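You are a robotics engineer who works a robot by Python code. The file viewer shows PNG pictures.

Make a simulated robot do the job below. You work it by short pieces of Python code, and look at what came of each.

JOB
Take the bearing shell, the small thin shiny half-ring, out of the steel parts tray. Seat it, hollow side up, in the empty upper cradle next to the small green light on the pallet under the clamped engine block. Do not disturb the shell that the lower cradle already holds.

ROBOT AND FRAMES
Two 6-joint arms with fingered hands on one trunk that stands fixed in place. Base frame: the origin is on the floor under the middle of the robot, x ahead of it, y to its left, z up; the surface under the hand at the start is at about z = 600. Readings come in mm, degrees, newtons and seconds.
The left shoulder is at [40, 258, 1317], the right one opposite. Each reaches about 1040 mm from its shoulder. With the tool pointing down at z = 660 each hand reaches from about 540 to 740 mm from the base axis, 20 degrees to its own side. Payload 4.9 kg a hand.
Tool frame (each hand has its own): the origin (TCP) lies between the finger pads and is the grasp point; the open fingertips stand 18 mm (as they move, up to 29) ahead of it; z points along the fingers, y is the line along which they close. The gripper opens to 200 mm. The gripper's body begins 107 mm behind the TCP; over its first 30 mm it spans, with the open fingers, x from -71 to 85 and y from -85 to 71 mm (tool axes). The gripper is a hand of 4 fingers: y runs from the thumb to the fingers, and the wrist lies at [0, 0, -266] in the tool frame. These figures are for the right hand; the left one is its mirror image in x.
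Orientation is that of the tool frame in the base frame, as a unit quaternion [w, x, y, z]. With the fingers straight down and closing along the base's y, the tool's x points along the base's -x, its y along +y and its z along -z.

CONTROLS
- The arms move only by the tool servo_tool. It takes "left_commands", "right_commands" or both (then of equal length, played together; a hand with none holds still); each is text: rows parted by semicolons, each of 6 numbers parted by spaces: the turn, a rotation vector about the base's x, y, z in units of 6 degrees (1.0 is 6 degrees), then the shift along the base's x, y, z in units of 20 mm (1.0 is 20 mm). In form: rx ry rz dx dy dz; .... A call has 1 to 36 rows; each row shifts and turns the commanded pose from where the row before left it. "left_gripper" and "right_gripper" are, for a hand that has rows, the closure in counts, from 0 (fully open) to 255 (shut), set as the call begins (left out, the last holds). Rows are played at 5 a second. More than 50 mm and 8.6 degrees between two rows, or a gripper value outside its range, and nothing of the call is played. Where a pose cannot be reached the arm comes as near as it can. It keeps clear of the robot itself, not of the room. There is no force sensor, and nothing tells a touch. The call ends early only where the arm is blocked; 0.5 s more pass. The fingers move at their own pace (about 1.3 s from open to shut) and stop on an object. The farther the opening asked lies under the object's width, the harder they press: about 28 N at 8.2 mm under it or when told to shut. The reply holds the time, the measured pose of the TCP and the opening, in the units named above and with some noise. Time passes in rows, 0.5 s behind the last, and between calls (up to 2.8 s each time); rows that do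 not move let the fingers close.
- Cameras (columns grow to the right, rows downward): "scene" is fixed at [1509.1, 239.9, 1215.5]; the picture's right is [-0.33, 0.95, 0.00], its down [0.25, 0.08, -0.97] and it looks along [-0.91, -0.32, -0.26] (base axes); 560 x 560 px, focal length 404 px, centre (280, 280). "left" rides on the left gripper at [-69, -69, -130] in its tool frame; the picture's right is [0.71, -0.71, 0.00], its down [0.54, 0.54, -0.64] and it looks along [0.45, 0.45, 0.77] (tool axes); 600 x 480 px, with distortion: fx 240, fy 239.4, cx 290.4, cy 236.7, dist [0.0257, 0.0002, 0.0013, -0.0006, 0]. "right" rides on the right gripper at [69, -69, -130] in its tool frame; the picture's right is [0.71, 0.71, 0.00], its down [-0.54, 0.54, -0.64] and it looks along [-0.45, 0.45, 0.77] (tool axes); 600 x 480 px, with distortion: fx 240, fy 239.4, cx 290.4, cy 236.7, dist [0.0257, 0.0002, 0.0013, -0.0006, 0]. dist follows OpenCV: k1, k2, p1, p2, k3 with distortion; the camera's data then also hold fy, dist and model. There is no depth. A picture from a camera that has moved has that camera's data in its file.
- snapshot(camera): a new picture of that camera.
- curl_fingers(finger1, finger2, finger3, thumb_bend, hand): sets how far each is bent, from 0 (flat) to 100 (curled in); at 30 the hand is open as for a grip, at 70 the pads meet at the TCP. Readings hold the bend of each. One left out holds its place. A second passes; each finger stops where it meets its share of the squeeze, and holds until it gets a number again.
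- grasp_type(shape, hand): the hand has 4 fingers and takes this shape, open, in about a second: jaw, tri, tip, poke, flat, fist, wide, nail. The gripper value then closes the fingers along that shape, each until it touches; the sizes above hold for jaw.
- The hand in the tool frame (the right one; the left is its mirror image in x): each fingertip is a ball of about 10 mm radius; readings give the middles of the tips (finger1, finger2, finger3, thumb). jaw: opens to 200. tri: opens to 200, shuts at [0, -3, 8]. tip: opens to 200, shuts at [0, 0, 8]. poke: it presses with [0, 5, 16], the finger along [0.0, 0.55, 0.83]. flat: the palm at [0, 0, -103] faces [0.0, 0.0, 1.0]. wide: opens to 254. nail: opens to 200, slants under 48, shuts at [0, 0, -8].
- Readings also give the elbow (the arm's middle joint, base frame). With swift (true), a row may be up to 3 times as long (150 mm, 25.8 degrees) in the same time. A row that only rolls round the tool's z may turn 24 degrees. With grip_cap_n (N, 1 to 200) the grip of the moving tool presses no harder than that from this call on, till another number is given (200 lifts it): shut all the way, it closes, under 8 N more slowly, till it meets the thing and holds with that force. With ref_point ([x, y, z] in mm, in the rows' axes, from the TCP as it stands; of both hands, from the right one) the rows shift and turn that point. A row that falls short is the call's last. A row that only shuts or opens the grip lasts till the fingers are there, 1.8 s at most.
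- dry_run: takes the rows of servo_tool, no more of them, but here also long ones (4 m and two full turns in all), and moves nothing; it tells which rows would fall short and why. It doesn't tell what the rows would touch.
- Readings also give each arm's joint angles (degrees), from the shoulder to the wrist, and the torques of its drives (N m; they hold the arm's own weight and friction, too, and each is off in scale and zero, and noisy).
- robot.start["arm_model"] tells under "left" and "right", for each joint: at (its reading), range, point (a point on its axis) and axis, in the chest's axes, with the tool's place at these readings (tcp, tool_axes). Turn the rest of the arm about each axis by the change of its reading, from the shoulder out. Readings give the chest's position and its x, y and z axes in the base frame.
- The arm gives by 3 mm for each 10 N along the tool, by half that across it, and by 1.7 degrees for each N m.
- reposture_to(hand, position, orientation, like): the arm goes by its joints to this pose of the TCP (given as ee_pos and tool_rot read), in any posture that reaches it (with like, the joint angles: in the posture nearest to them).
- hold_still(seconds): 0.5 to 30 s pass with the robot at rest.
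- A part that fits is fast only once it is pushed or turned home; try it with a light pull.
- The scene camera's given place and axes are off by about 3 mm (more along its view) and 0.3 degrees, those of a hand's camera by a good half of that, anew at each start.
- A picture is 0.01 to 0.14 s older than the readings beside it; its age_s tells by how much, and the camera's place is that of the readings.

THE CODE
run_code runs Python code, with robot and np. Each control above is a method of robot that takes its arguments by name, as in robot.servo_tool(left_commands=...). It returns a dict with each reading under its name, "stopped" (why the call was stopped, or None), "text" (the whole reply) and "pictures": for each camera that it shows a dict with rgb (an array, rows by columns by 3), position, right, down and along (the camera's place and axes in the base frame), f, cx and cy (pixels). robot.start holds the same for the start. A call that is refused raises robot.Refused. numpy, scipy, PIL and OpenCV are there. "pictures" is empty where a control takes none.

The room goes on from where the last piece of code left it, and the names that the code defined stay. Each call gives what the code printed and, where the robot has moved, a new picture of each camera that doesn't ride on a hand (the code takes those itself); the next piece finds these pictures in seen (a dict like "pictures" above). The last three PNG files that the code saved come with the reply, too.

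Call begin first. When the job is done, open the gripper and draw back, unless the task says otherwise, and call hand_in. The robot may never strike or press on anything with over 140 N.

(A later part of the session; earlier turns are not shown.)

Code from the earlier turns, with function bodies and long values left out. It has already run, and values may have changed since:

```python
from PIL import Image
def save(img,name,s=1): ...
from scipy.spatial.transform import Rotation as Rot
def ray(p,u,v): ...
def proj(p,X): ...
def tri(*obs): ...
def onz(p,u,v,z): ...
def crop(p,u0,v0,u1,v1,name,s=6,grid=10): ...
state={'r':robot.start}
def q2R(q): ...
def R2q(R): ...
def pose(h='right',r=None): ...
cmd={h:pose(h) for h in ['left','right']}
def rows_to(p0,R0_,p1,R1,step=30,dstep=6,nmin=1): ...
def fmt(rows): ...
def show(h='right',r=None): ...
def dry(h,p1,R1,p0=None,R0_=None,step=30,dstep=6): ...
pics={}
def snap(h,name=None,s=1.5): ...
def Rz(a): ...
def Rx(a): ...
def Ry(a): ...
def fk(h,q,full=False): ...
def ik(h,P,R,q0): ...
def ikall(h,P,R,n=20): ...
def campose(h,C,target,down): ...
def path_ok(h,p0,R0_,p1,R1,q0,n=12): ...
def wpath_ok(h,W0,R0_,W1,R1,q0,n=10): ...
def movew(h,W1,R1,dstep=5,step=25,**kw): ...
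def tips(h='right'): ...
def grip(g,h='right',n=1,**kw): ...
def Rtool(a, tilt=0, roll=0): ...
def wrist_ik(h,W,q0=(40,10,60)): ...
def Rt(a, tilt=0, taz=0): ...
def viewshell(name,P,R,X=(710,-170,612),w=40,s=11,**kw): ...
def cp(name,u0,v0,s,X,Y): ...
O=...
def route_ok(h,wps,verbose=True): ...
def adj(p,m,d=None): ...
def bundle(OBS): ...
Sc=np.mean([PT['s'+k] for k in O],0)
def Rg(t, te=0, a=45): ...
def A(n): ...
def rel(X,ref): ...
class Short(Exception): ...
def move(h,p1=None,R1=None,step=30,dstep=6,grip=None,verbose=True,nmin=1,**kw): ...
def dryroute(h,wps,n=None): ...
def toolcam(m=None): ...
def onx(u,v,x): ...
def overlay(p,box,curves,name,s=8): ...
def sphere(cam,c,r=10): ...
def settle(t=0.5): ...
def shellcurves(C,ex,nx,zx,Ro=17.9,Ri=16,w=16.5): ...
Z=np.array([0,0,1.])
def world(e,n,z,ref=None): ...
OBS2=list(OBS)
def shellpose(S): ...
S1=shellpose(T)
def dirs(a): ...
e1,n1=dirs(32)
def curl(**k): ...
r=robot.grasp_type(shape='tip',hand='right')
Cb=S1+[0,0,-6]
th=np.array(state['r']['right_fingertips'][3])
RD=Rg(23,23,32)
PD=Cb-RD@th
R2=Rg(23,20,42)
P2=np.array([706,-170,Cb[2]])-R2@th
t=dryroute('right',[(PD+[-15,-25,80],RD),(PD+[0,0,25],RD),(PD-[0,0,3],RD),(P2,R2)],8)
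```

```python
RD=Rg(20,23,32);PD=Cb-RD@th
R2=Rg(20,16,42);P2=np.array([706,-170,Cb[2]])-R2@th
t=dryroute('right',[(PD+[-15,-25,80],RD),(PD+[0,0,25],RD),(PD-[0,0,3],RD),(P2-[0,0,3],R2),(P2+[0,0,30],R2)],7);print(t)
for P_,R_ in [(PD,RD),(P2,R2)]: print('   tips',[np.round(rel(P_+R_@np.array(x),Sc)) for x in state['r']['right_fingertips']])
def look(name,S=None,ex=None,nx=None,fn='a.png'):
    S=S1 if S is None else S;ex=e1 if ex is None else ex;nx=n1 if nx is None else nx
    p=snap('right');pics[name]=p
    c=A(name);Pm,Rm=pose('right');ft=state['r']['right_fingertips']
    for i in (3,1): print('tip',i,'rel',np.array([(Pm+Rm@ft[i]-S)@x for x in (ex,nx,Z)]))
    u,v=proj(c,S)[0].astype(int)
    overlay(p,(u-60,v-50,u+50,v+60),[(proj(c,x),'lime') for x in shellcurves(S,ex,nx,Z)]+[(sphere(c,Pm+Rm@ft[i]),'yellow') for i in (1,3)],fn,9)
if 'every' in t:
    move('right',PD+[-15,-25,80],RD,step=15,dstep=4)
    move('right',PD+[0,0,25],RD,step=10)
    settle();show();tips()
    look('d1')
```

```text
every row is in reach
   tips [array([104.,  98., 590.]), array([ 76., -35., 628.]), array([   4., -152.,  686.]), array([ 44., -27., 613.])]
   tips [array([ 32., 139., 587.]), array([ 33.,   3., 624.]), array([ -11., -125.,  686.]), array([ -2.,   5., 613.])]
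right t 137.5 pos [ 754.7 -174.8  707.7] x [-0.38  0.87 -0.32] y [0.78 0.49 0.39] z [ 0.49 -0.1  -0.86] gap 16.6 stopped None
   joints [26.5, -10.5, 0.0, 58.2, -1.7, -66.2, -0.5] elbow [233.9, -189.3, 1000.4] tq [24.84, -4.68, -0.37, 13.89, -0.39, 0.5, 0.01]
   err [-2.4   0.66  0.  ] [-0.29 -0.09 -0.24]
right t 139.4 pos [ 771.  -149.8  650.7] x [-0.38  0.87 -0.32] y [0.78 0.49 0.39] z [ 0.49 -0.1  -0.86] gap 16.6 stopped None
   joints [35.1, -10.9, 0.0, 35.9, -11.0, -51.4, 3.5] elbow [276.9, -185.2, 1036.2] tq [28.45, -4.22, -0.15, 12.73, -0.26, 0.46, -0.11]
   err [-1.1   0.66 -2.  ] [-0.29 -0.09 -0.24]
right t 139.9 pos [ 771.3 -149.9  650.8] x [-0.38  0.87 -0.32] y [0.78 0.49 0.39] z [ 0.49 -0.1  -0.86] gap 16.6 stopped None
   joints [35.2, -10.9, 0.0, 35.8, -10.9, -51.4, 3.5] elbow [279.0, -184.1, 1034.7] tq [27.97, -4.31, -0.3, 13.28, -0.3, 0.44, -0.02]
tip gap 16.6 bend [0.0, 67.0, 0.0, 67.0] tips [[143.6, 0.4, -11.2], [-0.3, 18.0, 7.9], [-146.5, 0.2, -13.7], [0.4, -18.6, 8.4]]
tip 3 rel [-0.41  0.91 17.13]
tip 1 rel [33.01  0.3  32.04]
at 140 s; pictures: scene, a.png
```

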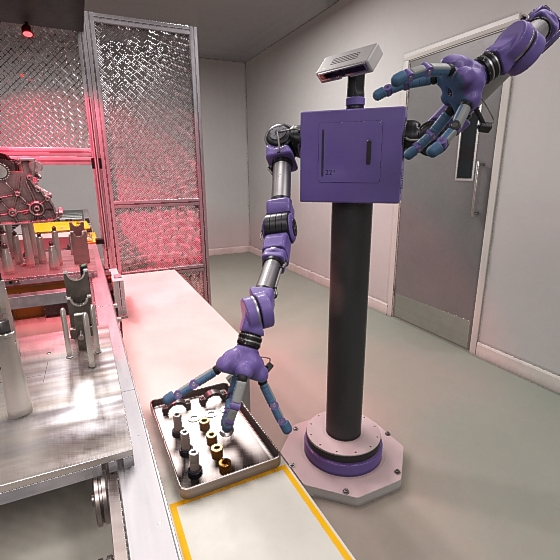

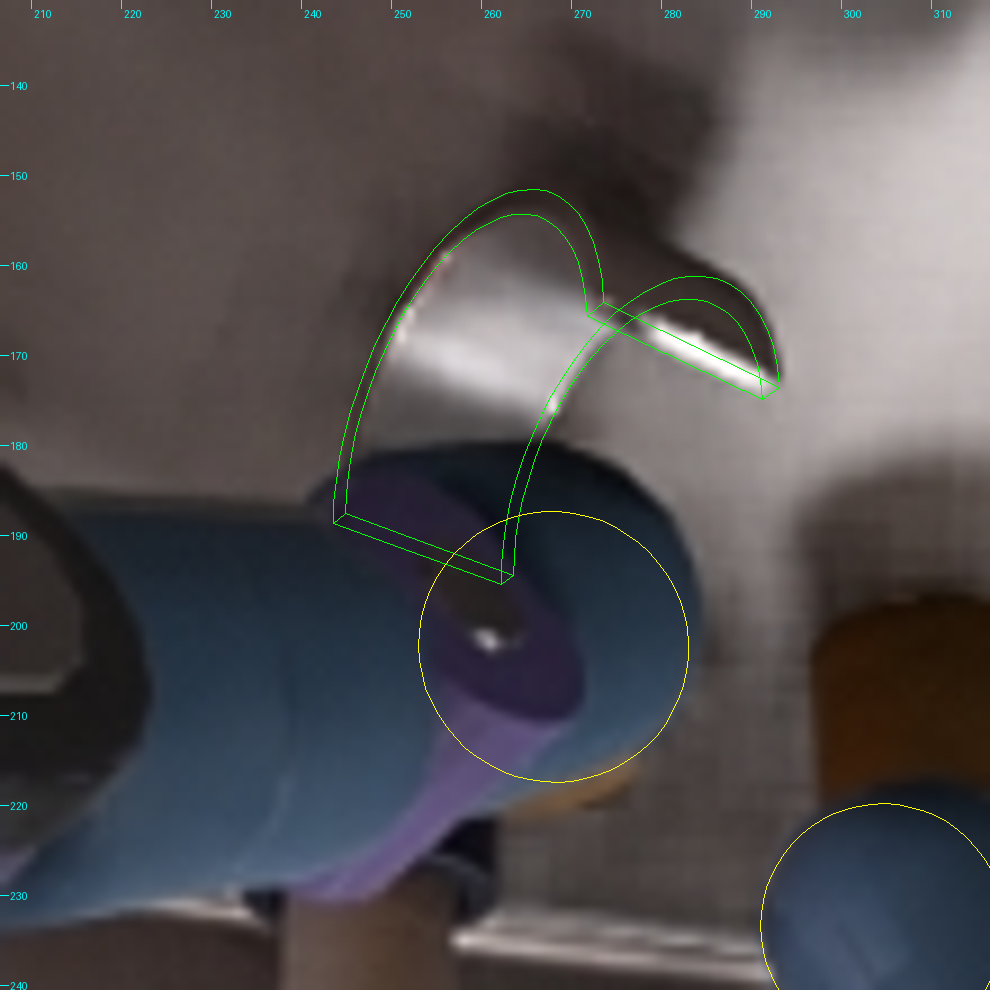

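```python
def tipw(i=3):
    Pm,Rm=pose('right');return Pm+Rm@np.array(state['r']['right_fingertips'][i])
def rel1(X,S=None,ex=None,nx=None):
    S=S1 if S is None else S;ex=e1 if ex is None else ex;nx=n1 if nx is None else nx
    return np.array([(X-S)@x for x in (ex,nx,Z)])
def step(d,R=None,**kw):
    P=cmd['right'][0]+np.array(d,float)
    move('right',P,R,step=5,dstep=2,verbose=False,**kw)
    r=state['r'];ft=r['right_fingertips']
    print('cmd',P,'err',pose('right')[0]-P,'thumb',rel1(tipw(3)),'tips',ft[3],ft[1],'tq',r['right_joint torques'][:6])
step(-0.8*n1+0.4*e1+[0,0,-12])
step([0,0,-5])
for i in range(3): step([0,0,-1.5])
look('d2')
```

```text
cmd [ 772.86 -150.92  640.7 ] err [-0.76  0.32  0.1 ] thumb [-0.1  -0.14  7.13] tips [0.4, -18.6, 8.4] [-0.3, 18.0, 7.9] tq [27.64, -3.63, -0.06, 13.01, -0.31, 0.44]
cmd [ 772.86 -150.92  635.7 ] err [-0.96  1.12 -0.1 ] thumb [0.15 0.65 1.93] tips [0.4, -18.6, 8.4] [-0.3, 18.0, 7.9] tq [27.98, -3.75, -0.23, 13.13, -0.32, 0.43]
cmd [ 772.86 -150.92  634.2 ] err [-1.46 -0.18 -1.2 ] thumb [-0.99 -0.2  -0.64] tips [0.4, -18.6, 8.4] [-0.3, 18.0, 7.9] tq [28.91, -3.98, -0.32, 13.02, -0.34, 0.58]
cmd [ 772.86 -150.92  632.7 ] err [-1.26 -0.18 -0.2 ] thumb [-0.81 -0.3  -1.15] tips [0.4, -18.6, 8.4] [-0.3, 18.0, 7.9] tq [28.14, -4.04, -0.23, 12.52, -0.3, 0.53]
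cmd [ 772.86 -150.92  631.2 ] err [0.34 1.32 1.3 ] thumb [3.09 0.15 0.38] tips [0.1, -16.4, 7.7] [-0.3, 18.0, 7.9] tq [27.6, -3.74, -0.28, 12.66, -0.23, 0.36]
tip 3 rel [3.09 0.15 0.38]
tip 1 rel [34.78 -0.51 13.75]
at 143 s; pictures: scene, a.png
```

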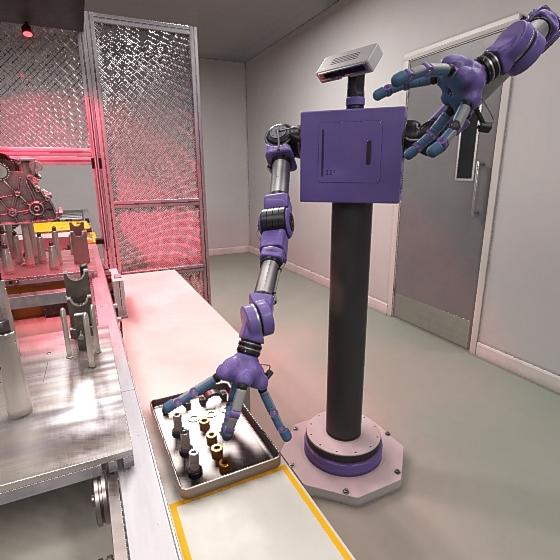

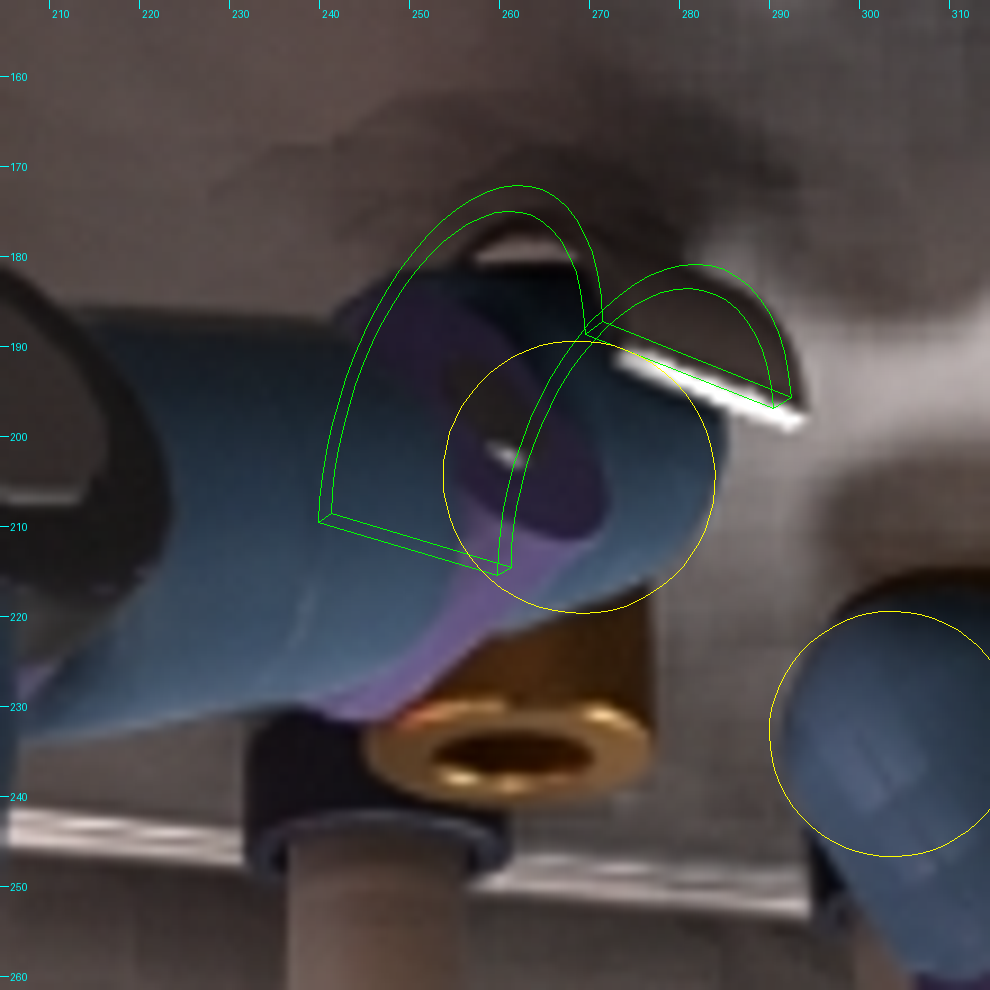

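```python
step([0,0,-1.5])
settle();look('d3')
def side(names,box,fn,s=6):
    ims=[crop(pics[n],*box,fn,s) for n in names]
    W_=sum(i.width for i in ims);out=Image.new('RGB',(W_,ims[0].height));x=0
    for i in ims: out.paste(i,(x,0));x+=i.width
    out.save(fn)
side(['d1','d2','d3'],(230,145,310,245),'b.png')
print(state['r']['right_fingertips'],state['r']['right_joint torques'])
```

```text
cmd [ 772.86 -150.92  629.7 ] err [ 0.04 -0.38  0.9 ] thumb [ 2.   -0.8  -0.93] tips [0.3, -16.1, 7.1] [-0.3, 18.0, 7.9] tq [26.87, -4.05, -0.04, 11.39, -0.22, 0.46]
tip 3 rel [ 1.09 -1.5  -2.31]
tip 1 rel [34.06 -1.84 12.15]
[[143.6, 0.4, -11.2], [-0.3, 18.0, 7.9], [-146.5, 0.2, -13.7], [0.0, -18.0, 8.3]] [25.62, -4.24, -0.22, 11.05, -0.19, 0.2, -0.09]
at 144 s; pictures: scene, a.png, b.png
```

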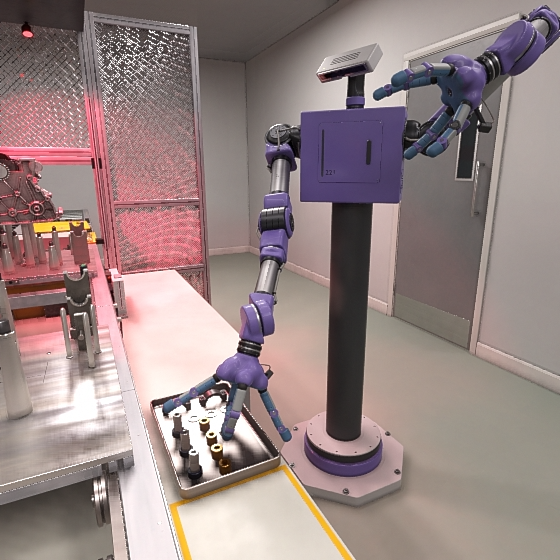

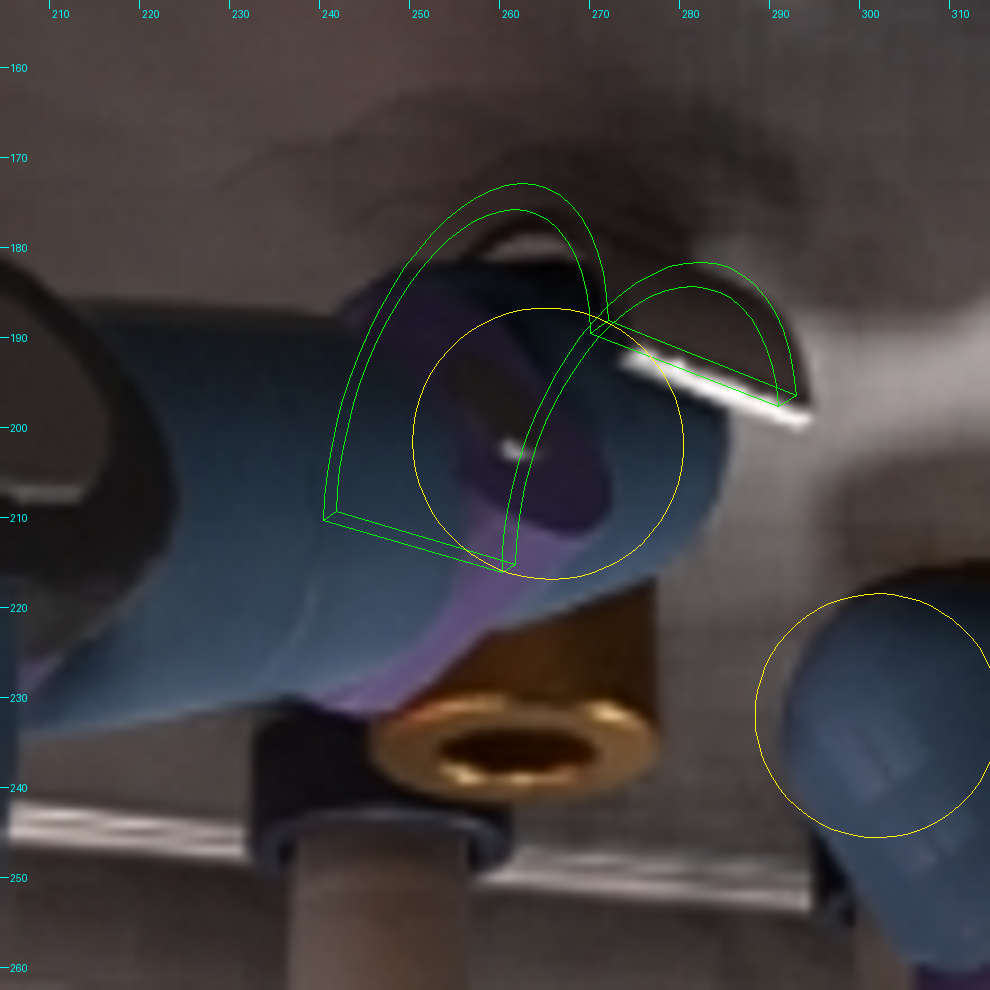

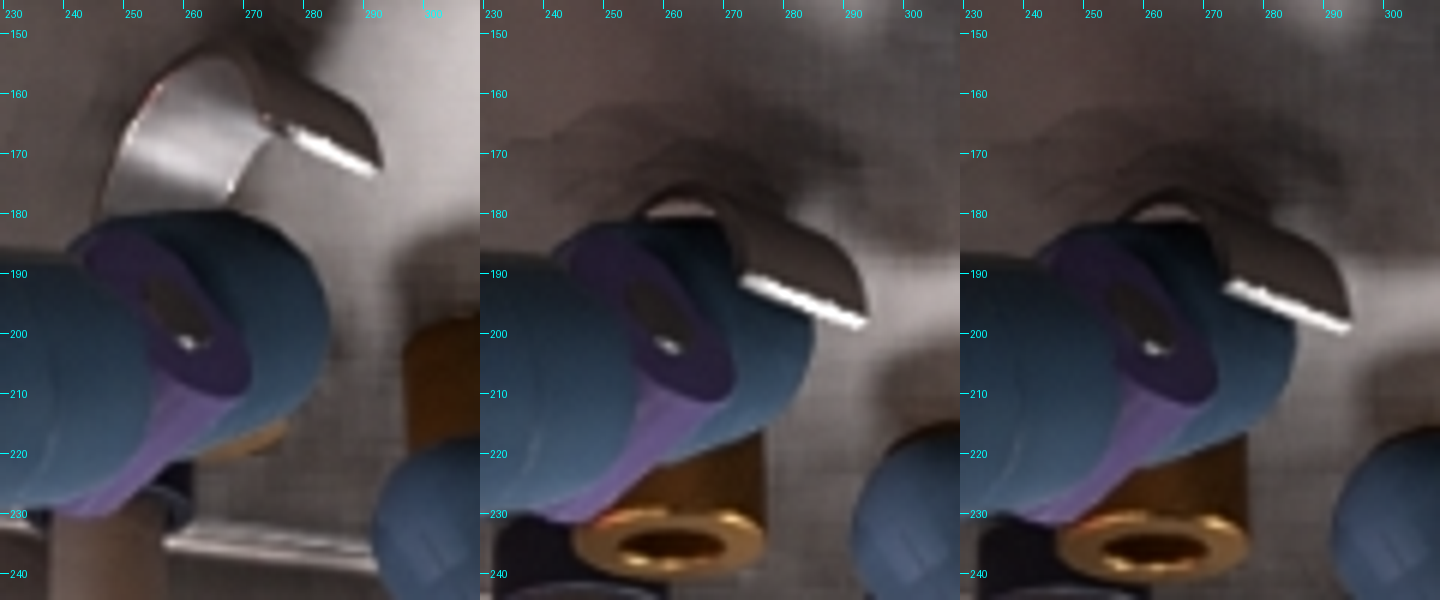

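```python
Pc,Rc=cmd['right'];T0=Pc+Rc@th;T1=np.array([706,-170,T0[2]]);print(T0,T1)
rvD=Rot.from_matrix(R2@Rc.T).as_rotvec();RD0=Rc.copy()
def dragto(s0,s1,n):
    rows=[];p,R=cmd['right']
    for s in np.linspace(s0,s1,n+1)[1:]:
        Rn=Rot.from_rotvec(rvD*s).as_matrix()@RD0;Pn=T0+(T1-T0)*s-Rn@th
        rows+=rows_to(p,R,Pn,Rn,100,100);p,R=Pn,Rn
    r=robot.servo_tool(right_commands=fmt(rows));state['r']=r;cmd['right']=(p,R)
    if r['stopped'] or 'out of reach' in r['text']: print(r['text']);cmd['right']=pose('right')
    print('err',pose('right')[0]-p,'thumb',rel(tipw(3),Sc),r['right_fingertips'][3],r['right_joint torques'])
dragto(0,.25,7)
pics['d4']=snap('right')
side(['d3','d4'],(215,135,325,255),'b.png')
```

```text
[ 762.33 -160.45  615.04] [ 706.   -170.    615.04]
err [0.8  0.49 1.84] thumb [ 33.91 -20.08 617.3 ] [0.0, -18.0, 8.3] [22.54, -4.41, -0.16, 9.68, -0.09, -0.02, 0.03]
at 146 s; pictures: scene, b.png
```

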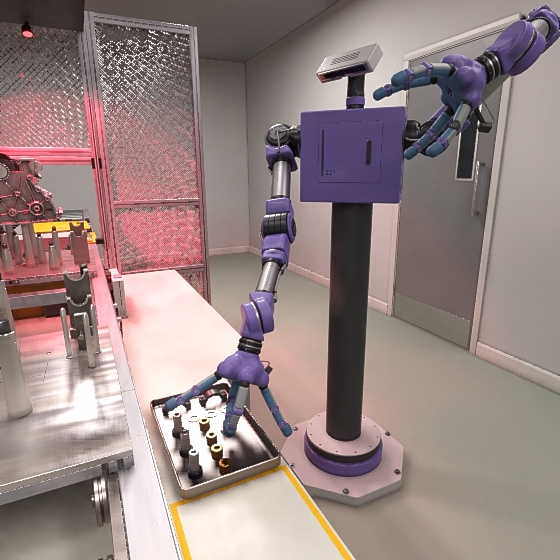

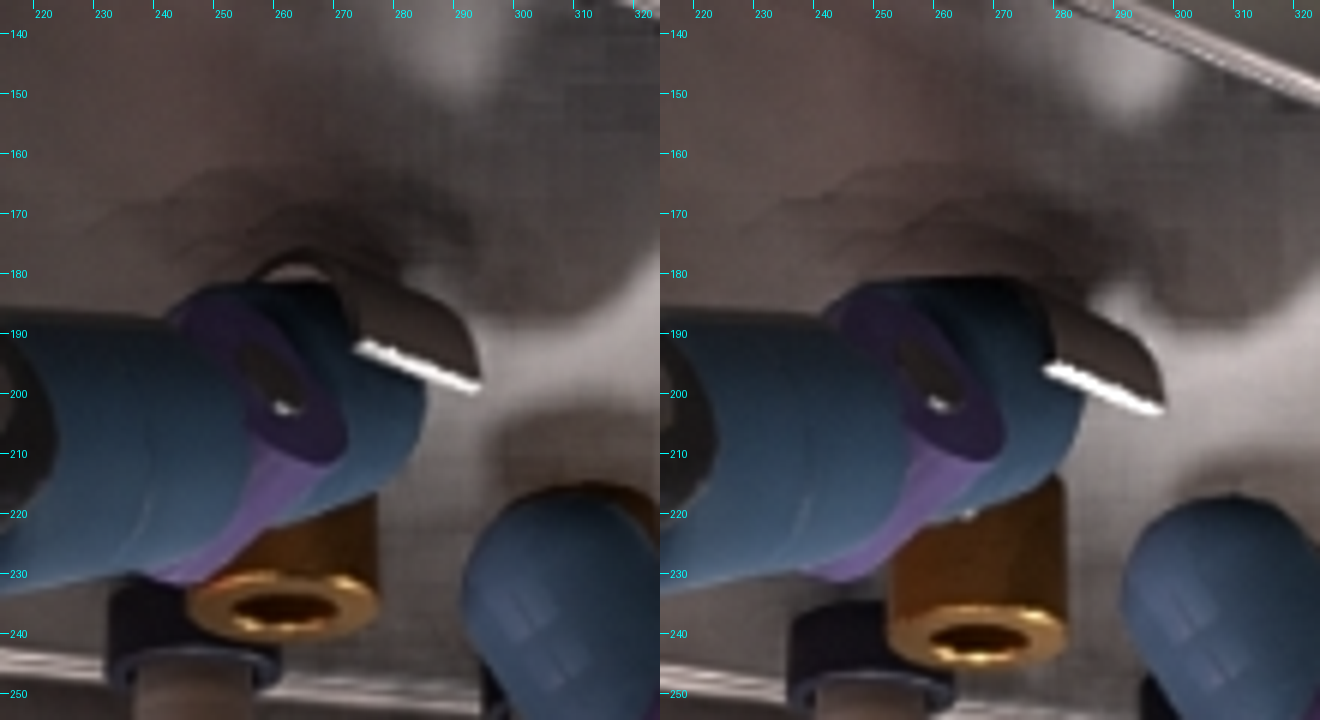

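```python
c=A('d4');Sf=S1+(T1-T0)*.25
overlay(pics['d4'],(230,150,330,250),[(proj(c,x),'red') for x in shellcurves(S1,e1,n1,Z)]+[(proj(c,x),'lime') for x in shellcurves(Sf,e1,n1,Z)],'a.png',9)
for n,pts in [('d3',[(273.7,192),(294.3,199.3)]),('d4',[(278.4,195.7),(298.4,202.8)])]:
    print(n,[rel1(onz(A(n),u,v,620)) for u,v in pts])
```

```text
d3 [array([-5.84, 16.26,  0.96]), array([10.17, 16.93,  0.96])]
d4 [array([-15.5 ,  19.39,   0.96]), array([ 0.14, 21.2 ,  0.96])]
at 146 s; pictures: a.png
```

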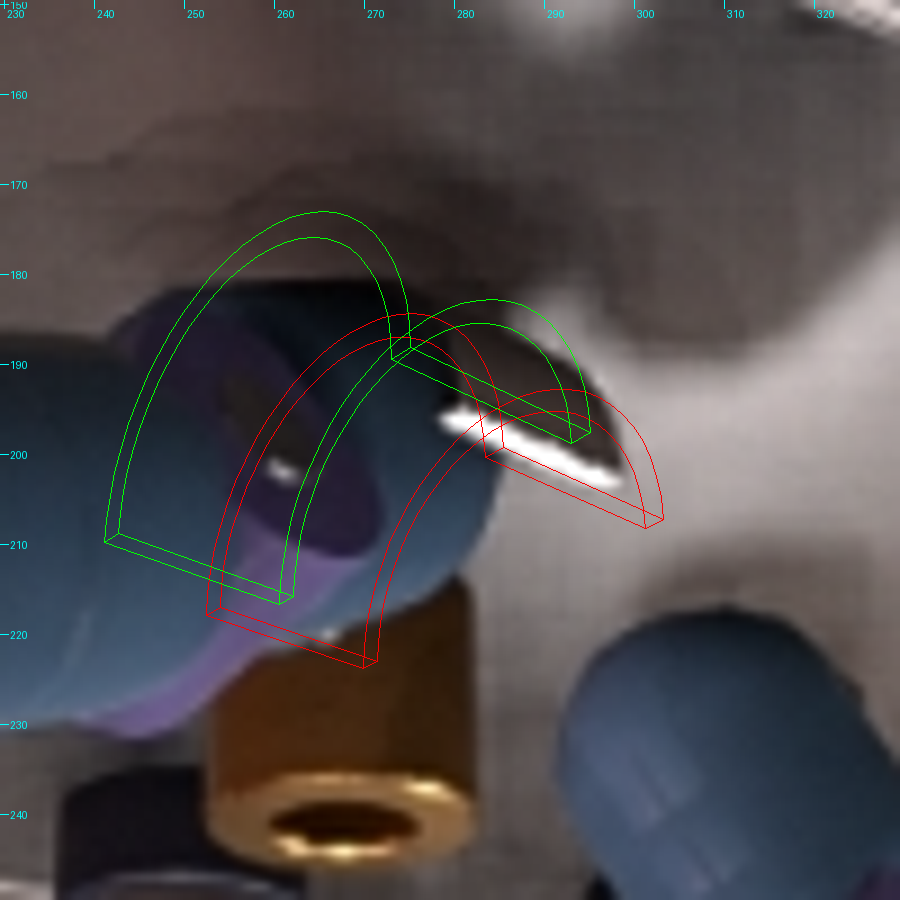

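```python
dragto(.25,.45,7)
pics['d5']=snap('right')
side(['d4','d5'],(215,135,325,255),'b.png')
```

```text
err [0.06 0.93 3.  ] thumb [ 23.59 -12.21 618.03] [0.3, -19.0, 8.2] [20.53, -4.15, -0.15, 9.08, -0.04, -0.13, 0.0]
at 148 s; pictures: scene, b.png
```

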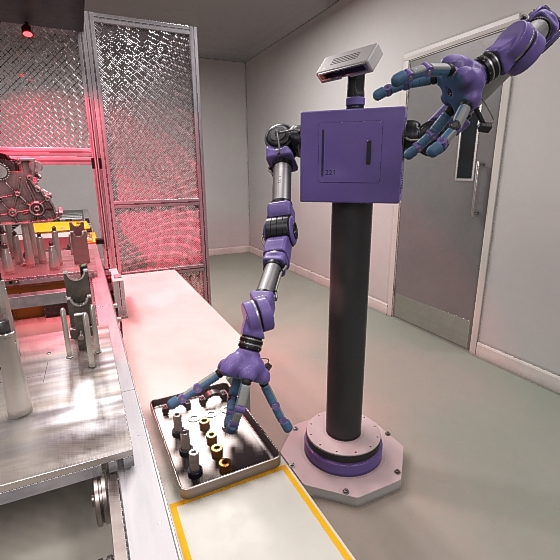

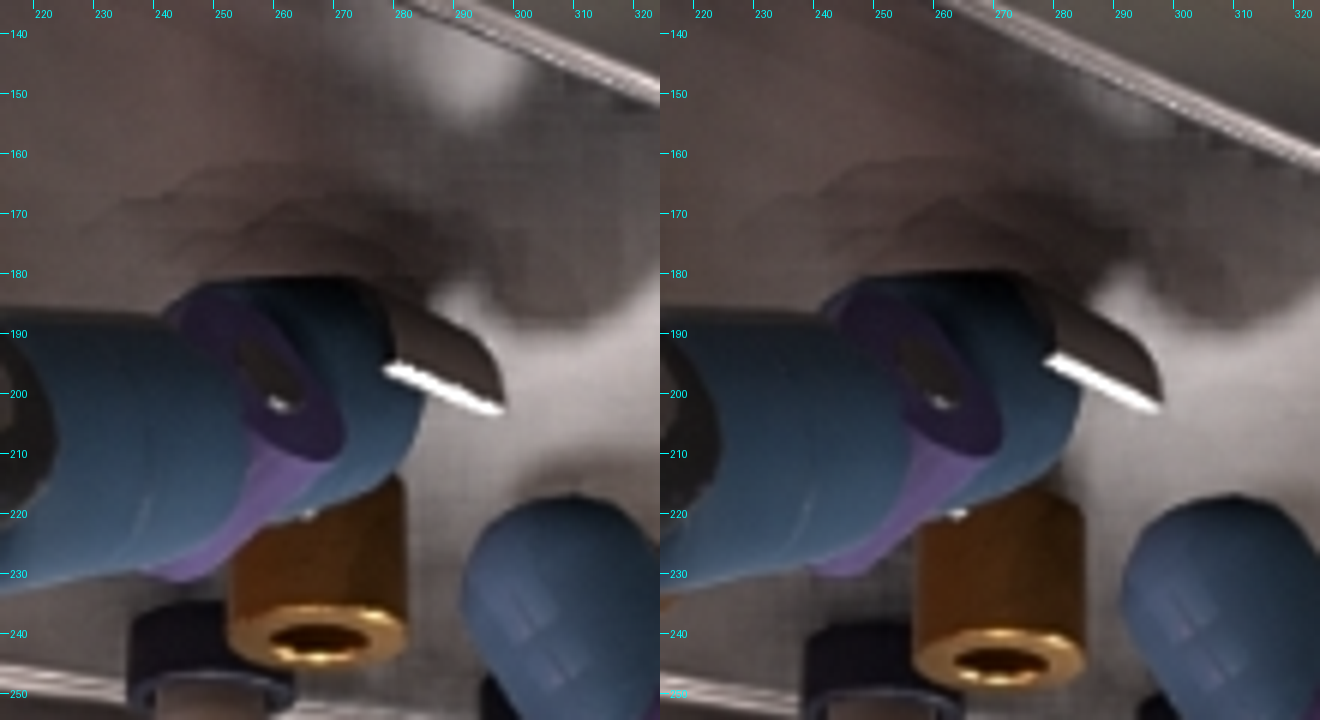

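```python
T0[2]+=1;T1[2]+=1
dragto(.45,.72,8)
pics['d6']=snap('right')
dragto(.72,1,8)
pics['d7']=snap('right')
side(['d6','d7'],(215,135,325,255),'b.png')
save(pics['d7']['rgb'],'a.png',1.5)
```

```text
err [0.13 1.25 1.69] thumb [ 11.2   -3.15 617.85] [0.3, -19.0, 8.2] [21.76, -4.49, -0.16, 9.98, -0.01, -0.03, 0.04]
err [-0.17  2.56  1.51] thumb [  1.14   7.41 618.54] [0.5, -16.6, 7.9] [20.59, -3.92, -0.32, 10.57, -0.13, 0.05, -0.06]
at 152 s; pictures: scene, b.png, a.png
```

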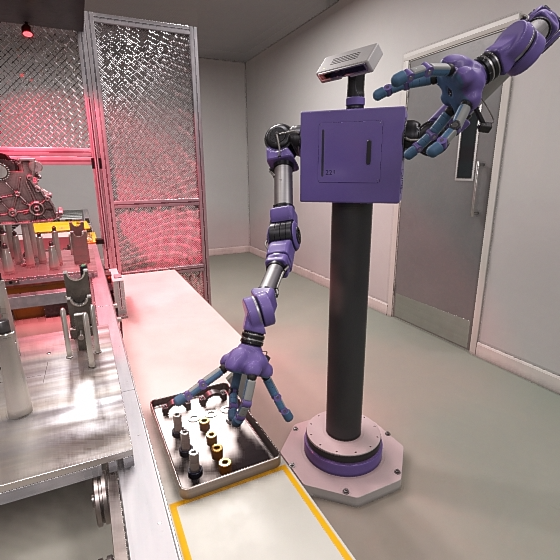

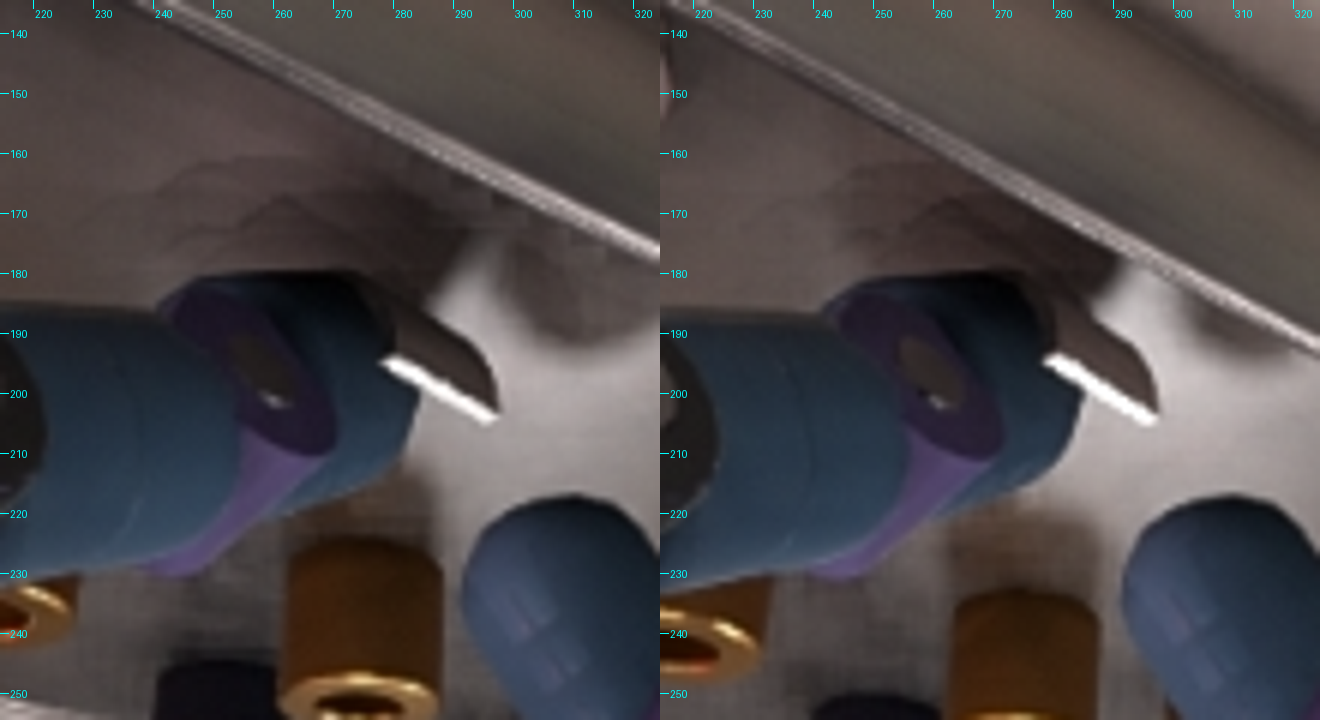

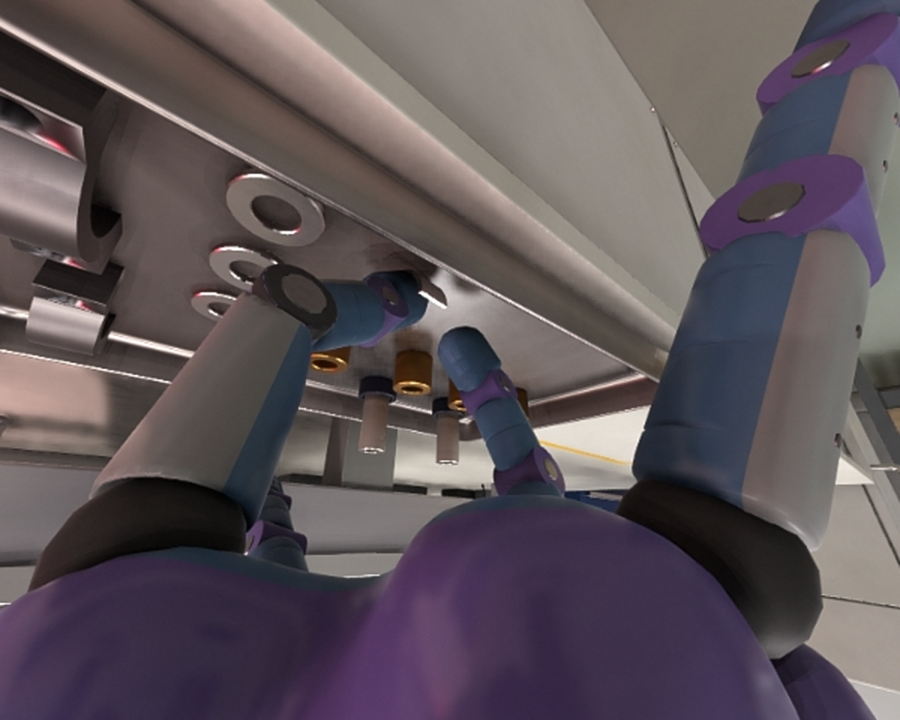

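```python
P,R=cmd['right']
move('right',P+[0,0,6],R,step=1,verbose=False)
move('right',P+[2,-3,28],R,step=4,verbose=False)
S2=np.array([711,-166,619.])
viewshell('m1',[715,-190,670],Rg(20,4,42),X=S2,grip=200,grip_cap_n=12)
viewshell('m2',[705,-175,700],Rt(85,12,-10),X=S2,grip=100)
viewshell('m3',[700,-170,700],Rt(130,10,-10),X=S2)
```

```text
right t 156.2 pos [ 715.7 -188.4  668.2] x [-0.61  0.71 -0.35] y [0.74 0.67 0.07] z [ 0.28 -0.21 -0.94] gap 42.3 stopped None
   joints [31.4, -10.9, 0.0, 47.5, -3.7, -77.0, -7.2] elbow [258.8, -188.5, 1022.7] tq [26.74, -4.06, -0.09, 13.57, -0.48, 0.19, 0.03]
   err [ 0.7  1.6 -1.8] [-0.2  -0.23 -0.05]
m1 332 169
right t 158.7 pos [ 705.  -173.2  699.8] x [-0.97  0.08 -0.21] y [ 0.09  1.   -0.01] z [ 0.21 -0.03 -0.98] gap 120.4 stopped None
   joints [30.4, -8.7, 0.0, 55.7, 15.5, -88.7, -53.4] elbow [254.6, -201.4, 1015.5] tq [27.3, -2.97, -0.31, 13.37, -0.13, 0.33, -0.01]
   err [ 0.   1.8 -0.2] [ 0.18 -0.29 -0.05]
m2 305 170
right t 161.1 pos [ 700.1 -168.6  699. ] x [-0.76 -0.64 -0.12] y [-0.63  0.76 -0.14] z [ 0.18 -0.03 -0.98] gap 120.4 stopped None
   joints [31.6, -8.8, 0.0, 54.2, 17.0, -91.1, -97.4] elbow [260.5, -200.1, 1020.7] tq [27.34, -3.44, -0.08, 13.94, -0.12, 0.22, 0.02]
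   err [ 0.1  1.4 -1. ] [ 0.06 -0.29 -0.06]
m3 295 176
at 162 s; pictures: scene, m1c.png, m2c.png, m3c.png
```

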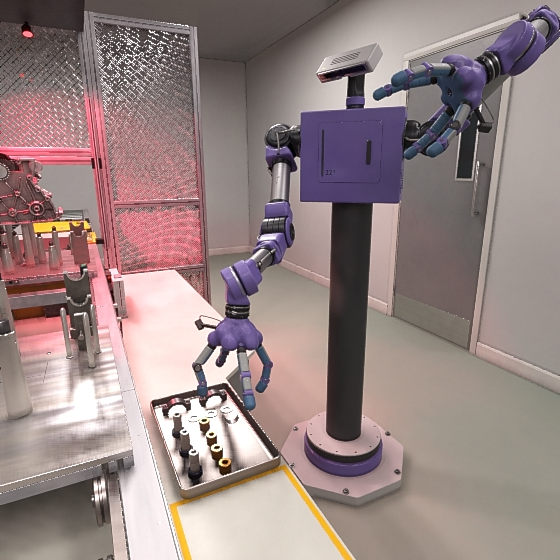

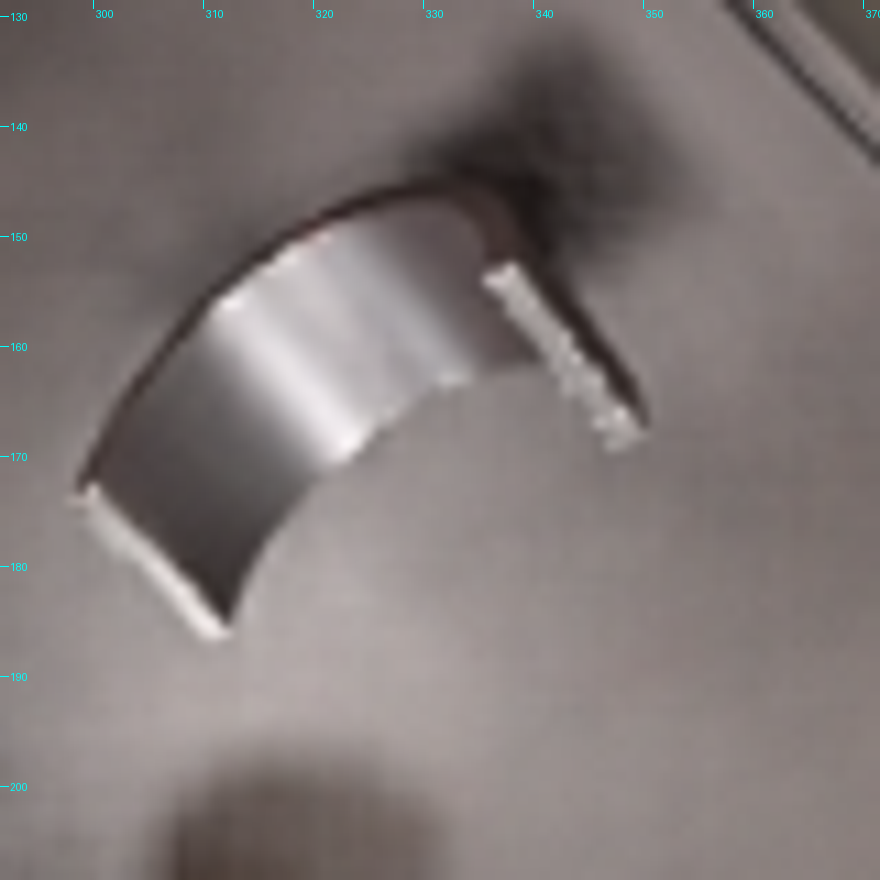

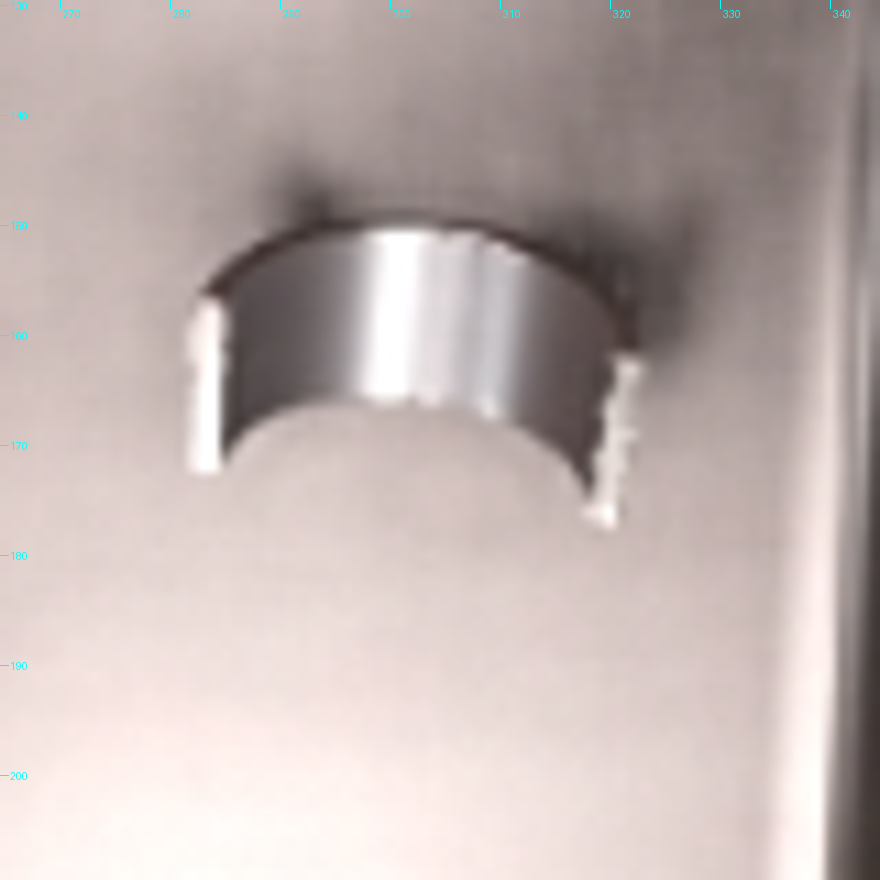

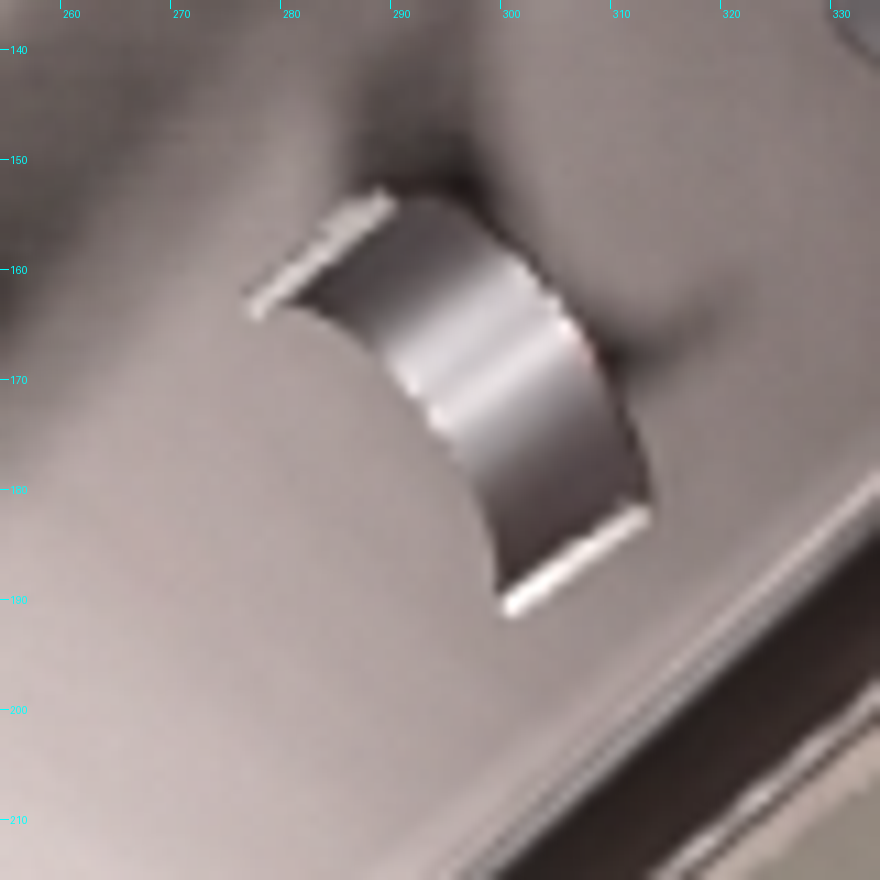

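```python
ann3={'m1':((292,129,11),dict(An=(498,268),Af=(630,443),Bn=(82,492),Bf=(222,638))),
'm2':((265,130,11),dict(An=(627,353),Af=(600,526),Bn=(209,296),Bf=(205,472))),
'm3':((255,136,11),dict(An=(645,508),Af=(503,611),Bn=(390,195),Bf=(249,312)))}
OBS3=list(OBS2)
for n,((u0,v0,s),d) in ann3.items():
    for k,(X,Y) in d.items(): OBS3.append((n,'u'+k,u0+X/s-.5,v0+Y/s-.5))
# tie the three shell poses to one height by looking at the spread first
M,PT,DV=bundle(OBS3)
U={k:PT['u'+k] for k in O}
S2=shellpose(U);shellpose({k:PT['t'+k] for k in O});shellpose({k:PT['s'+k] for k in O})
Kc=np.mean([PT['c'+k] for k in ['Ain','Aif','Bin','Bif']],0);print('cradle centre',Kc)
print(rel(S2,Sc))
save(pics['m2']['rgb'],'a.png',1.5)
```

```text
mount [ 0.81 -0.66 -0.57  0.13  0.19  0.08] sd [0.76 1.43 1.49 0.18 0.18 0.19] rms 0.5793912106604195
g2 [ 0.08 -0.08  0.08 -0.01 -0.03 -0.03]
g3 [-0.14  0.26 -0.02  0.07  0.04  0.07]
g4 [ 0.05 -0.17 -0.06 -0.06 -0.01 -0.02]
k1 [-0.07  0.06 -0.21  0.03  0.1   0.01]
k2 [-0.01  0.16 -0.04  0.06 -0.01  0.03]
k3 [ 0.03 -0.3   0.29 -0.16 -0.01  0.03]
k4 [ 0.05  0.06 -0.02  0.01 -0.03 -0.03]
m1 [-0.29 -0.13 -0.22 -0.01  0.11 -0.04]
m2 [ 0.31 -0.08  0.14 -0.01 -0.11 -0.03]
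m3 [-0.01  0.21  0.07  0.07 -0.    0.02]
s1 [ 0.11 -0.12  0.12 -0.04 -0.07 -0.02]
s2 [-0.07  0.14 -0.11  0.06  0.04  0.01]
s3 [ 0.03  0.07  0.01  0.02 -0.01  0.01]
s4 [-0.06 -0.08 -0.02 -0.03  0.03  0.  ]
[ 708.56 -171.25  621.09] w 16.027016651768825 head 36.61242901960318 dz 0.314713789126813 d 33.85140563769578 head 35.88098152477271 dz -0.20281575817620023
[ 761.32 -159.9   620.7 ] w 16.553850102083164 head 32.40291135496944 dz -0.300575134873327 d 34.00818515484656 head 31.58914819603484 dz -0.4680176926181616
[ 711.46 -172.13  620.01] w 16.512518967242947 head 45.24077404282759 dz 0.14588563780375807 d 33.933922324259115 head 44.232067611617566 dz 0.17021953199156314
cradle centre [ 726.19 -594.47  973.03]
[ -1.42   2.6  621.09]
at 162 s; pictures: a.png
```

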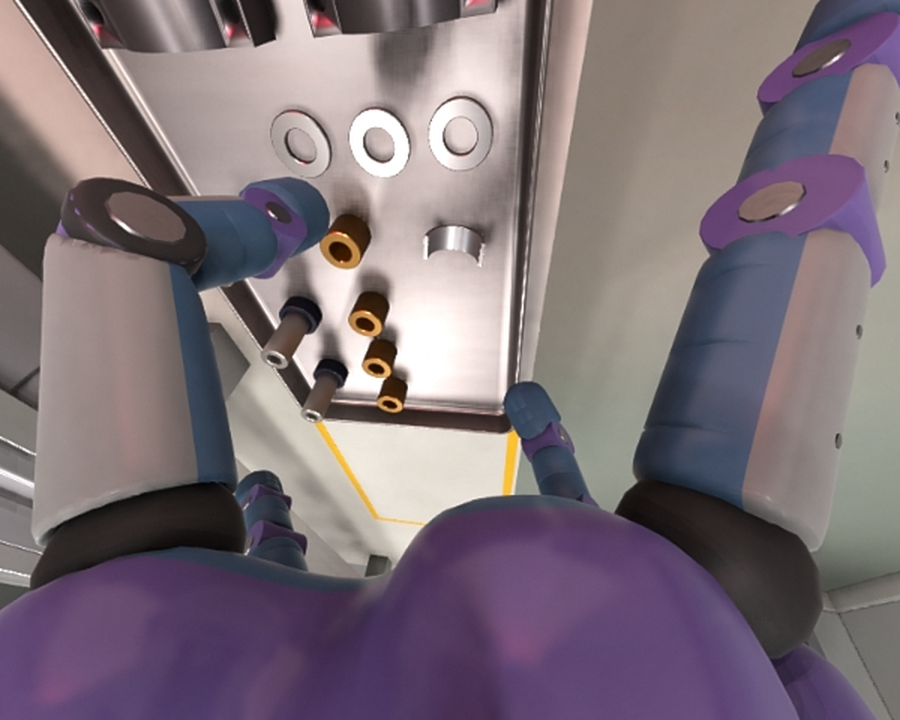

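```python
S2[2]=620.5;a2=36.3;e2,n2=dirs(a2)
ball=S2-14*n2+[0,0,-4.2]
for t in [20,22,24]:
    for te in [0,1,2,3]:
        R=Rg(t,te,a2);P=ball-8*R[:,2]
        q,e=ik('right',P,R,[45,-7,0,25,8,-63,-18])
        print(t,te,q,round(e,1),dryroute('right',[((710,-190,700),Rg(15,4,a2)),(P+[0,0,30],R),(P-[0,0,2],R)],12)[:150])
print([np.round(rel(P+R@np.array(x),Sc)) for x in [[144,0,-11],[0,28,8],[-144,0,-11],[0,-28,8]]])
```

```text
20 0 [ 49.32 -11.18   0.     9.72 -14.32 -62.61   6.01] 3.6 right hand would fall short: row 34, 36 (row 34: the arm is stretched; short by 3.0 mm and 0.0 degrees; no clear posture reaches the last pose from he
20 1 [ 49.22 -11.07   0.     9.72 -14.37 -61.68   5.88] 0.8 every row is in reach
20 2 [ 44.33 -11.04   0.    18.75 -12.31 -64.91   4.18] 0.0 every row is in reach
20 3 [ 41.62 -10.98   0.    23.59 -11.28 -65.95   3.14] 0.0 every row is in reach
22 0 [ 48.89 -11.74   0.     9.72 -17.58 -62.2    8.18] 2.9 right hand would fall short: row 34, 36 (row 34: the arm is stretched; short by 3.0 mm and 0.0 degrees; no clear posture reaches the last pose from he
22 1 [ 48.78 -11.63   0.     9.72 -17.69 -61.28   8.13] 0.1 right hand would fall short: row 36 (row 36: the arm is stretched; short by 3.0 mm and 0.0 degrees; no clear posture reaches the last pose from here; 
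22 2 [ 43.19 -11.63   0.    20.04 -15.33 -64.86   5.91] 0.0 every row is in reach
22 3 [ 40.72 -11.57   0.    24.42 -14.42 -65.61   4.86] 0.0 every row is in reach
24 0 [ 48.43 -12.29   0.     9.72 -20.85 -61.88  10.42] 2.5 right hand would fall short: row 35 (row 35: the arm is stretched; short by 4.0 mm and 0.0 degrees; no clear posture reaches the last pose from here; 
24 1 [ 46.68 -12.22   0.    12.83 -20.23 -62.33   9.7 ] 0.0 every row is in reach
24 2 [ 42.38 -12.21   0.    20.66 -18.51 -64.57   7.78] 0.0 every row is in reach
24 3 [ 40.03 -12.15   0.    24.81 -17.68 -65.13   6.7 ] 0.0 every row is in reach
[array([ 20., 126., 575.]), array([ 24., -15., 618.]), array([ -26., -133.,  692.]), array([-31.,  -7., 615.])]
at 162 s; pictures: scene
```

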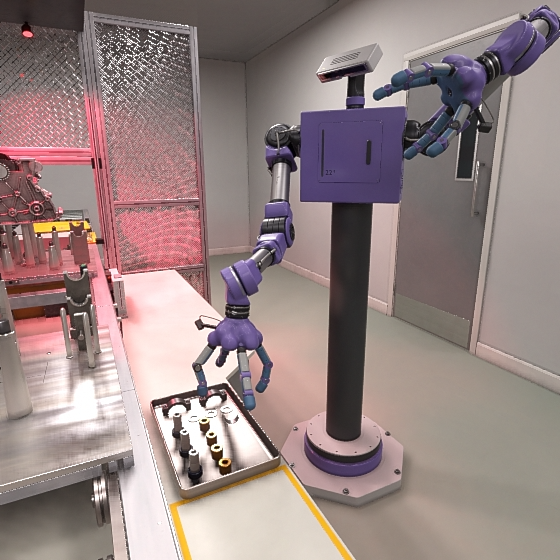

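```python
RG=Rg(21,2.2,a2);ball=S2-14*n2+[0,0,-3.8];PG=ball-8*RG[:,2]
move('right',(710,-190,700),Rg(15,4,a2),step=15,grip=200,verbose=False)
move('right',PG+[0,0,25],RG,step=10,grip=217,verbose=False)
settle(1);show();tips()
look('p1',S2,e2,n2)
```

```text
right t 168.1 pos [ 714.7 -177.   648.3] x [-0.54  0.76 -0.36] y [0.81 0.59 0.03] z [ 0.24 -0.27 -0.93] gap 29.6 stopped None
   joints [37.5, -12.2, 0.0, 34.1, -10.1, -74.0, 3.2] elbow [288.0, -179.6, 1047.7] tq [28.23, -4.68, -0.2, 12.56, -0.54, -0.01, -0.03]
tip gap 29.6 bend [0.0, 64.0, 0.0, 64.0] tips [[146.2, -0.2, -13.9], [0.3, 24.8, 8.1], [-146.2, -0.6, -12.8], [0.5, -25.3, 7.6]]
tip 3 rel [-23.51 -10.52  19.72]
tip 1 rel [ 26.57 -10.95  20.94]
at 168 s; pictures: scene, a.png
```

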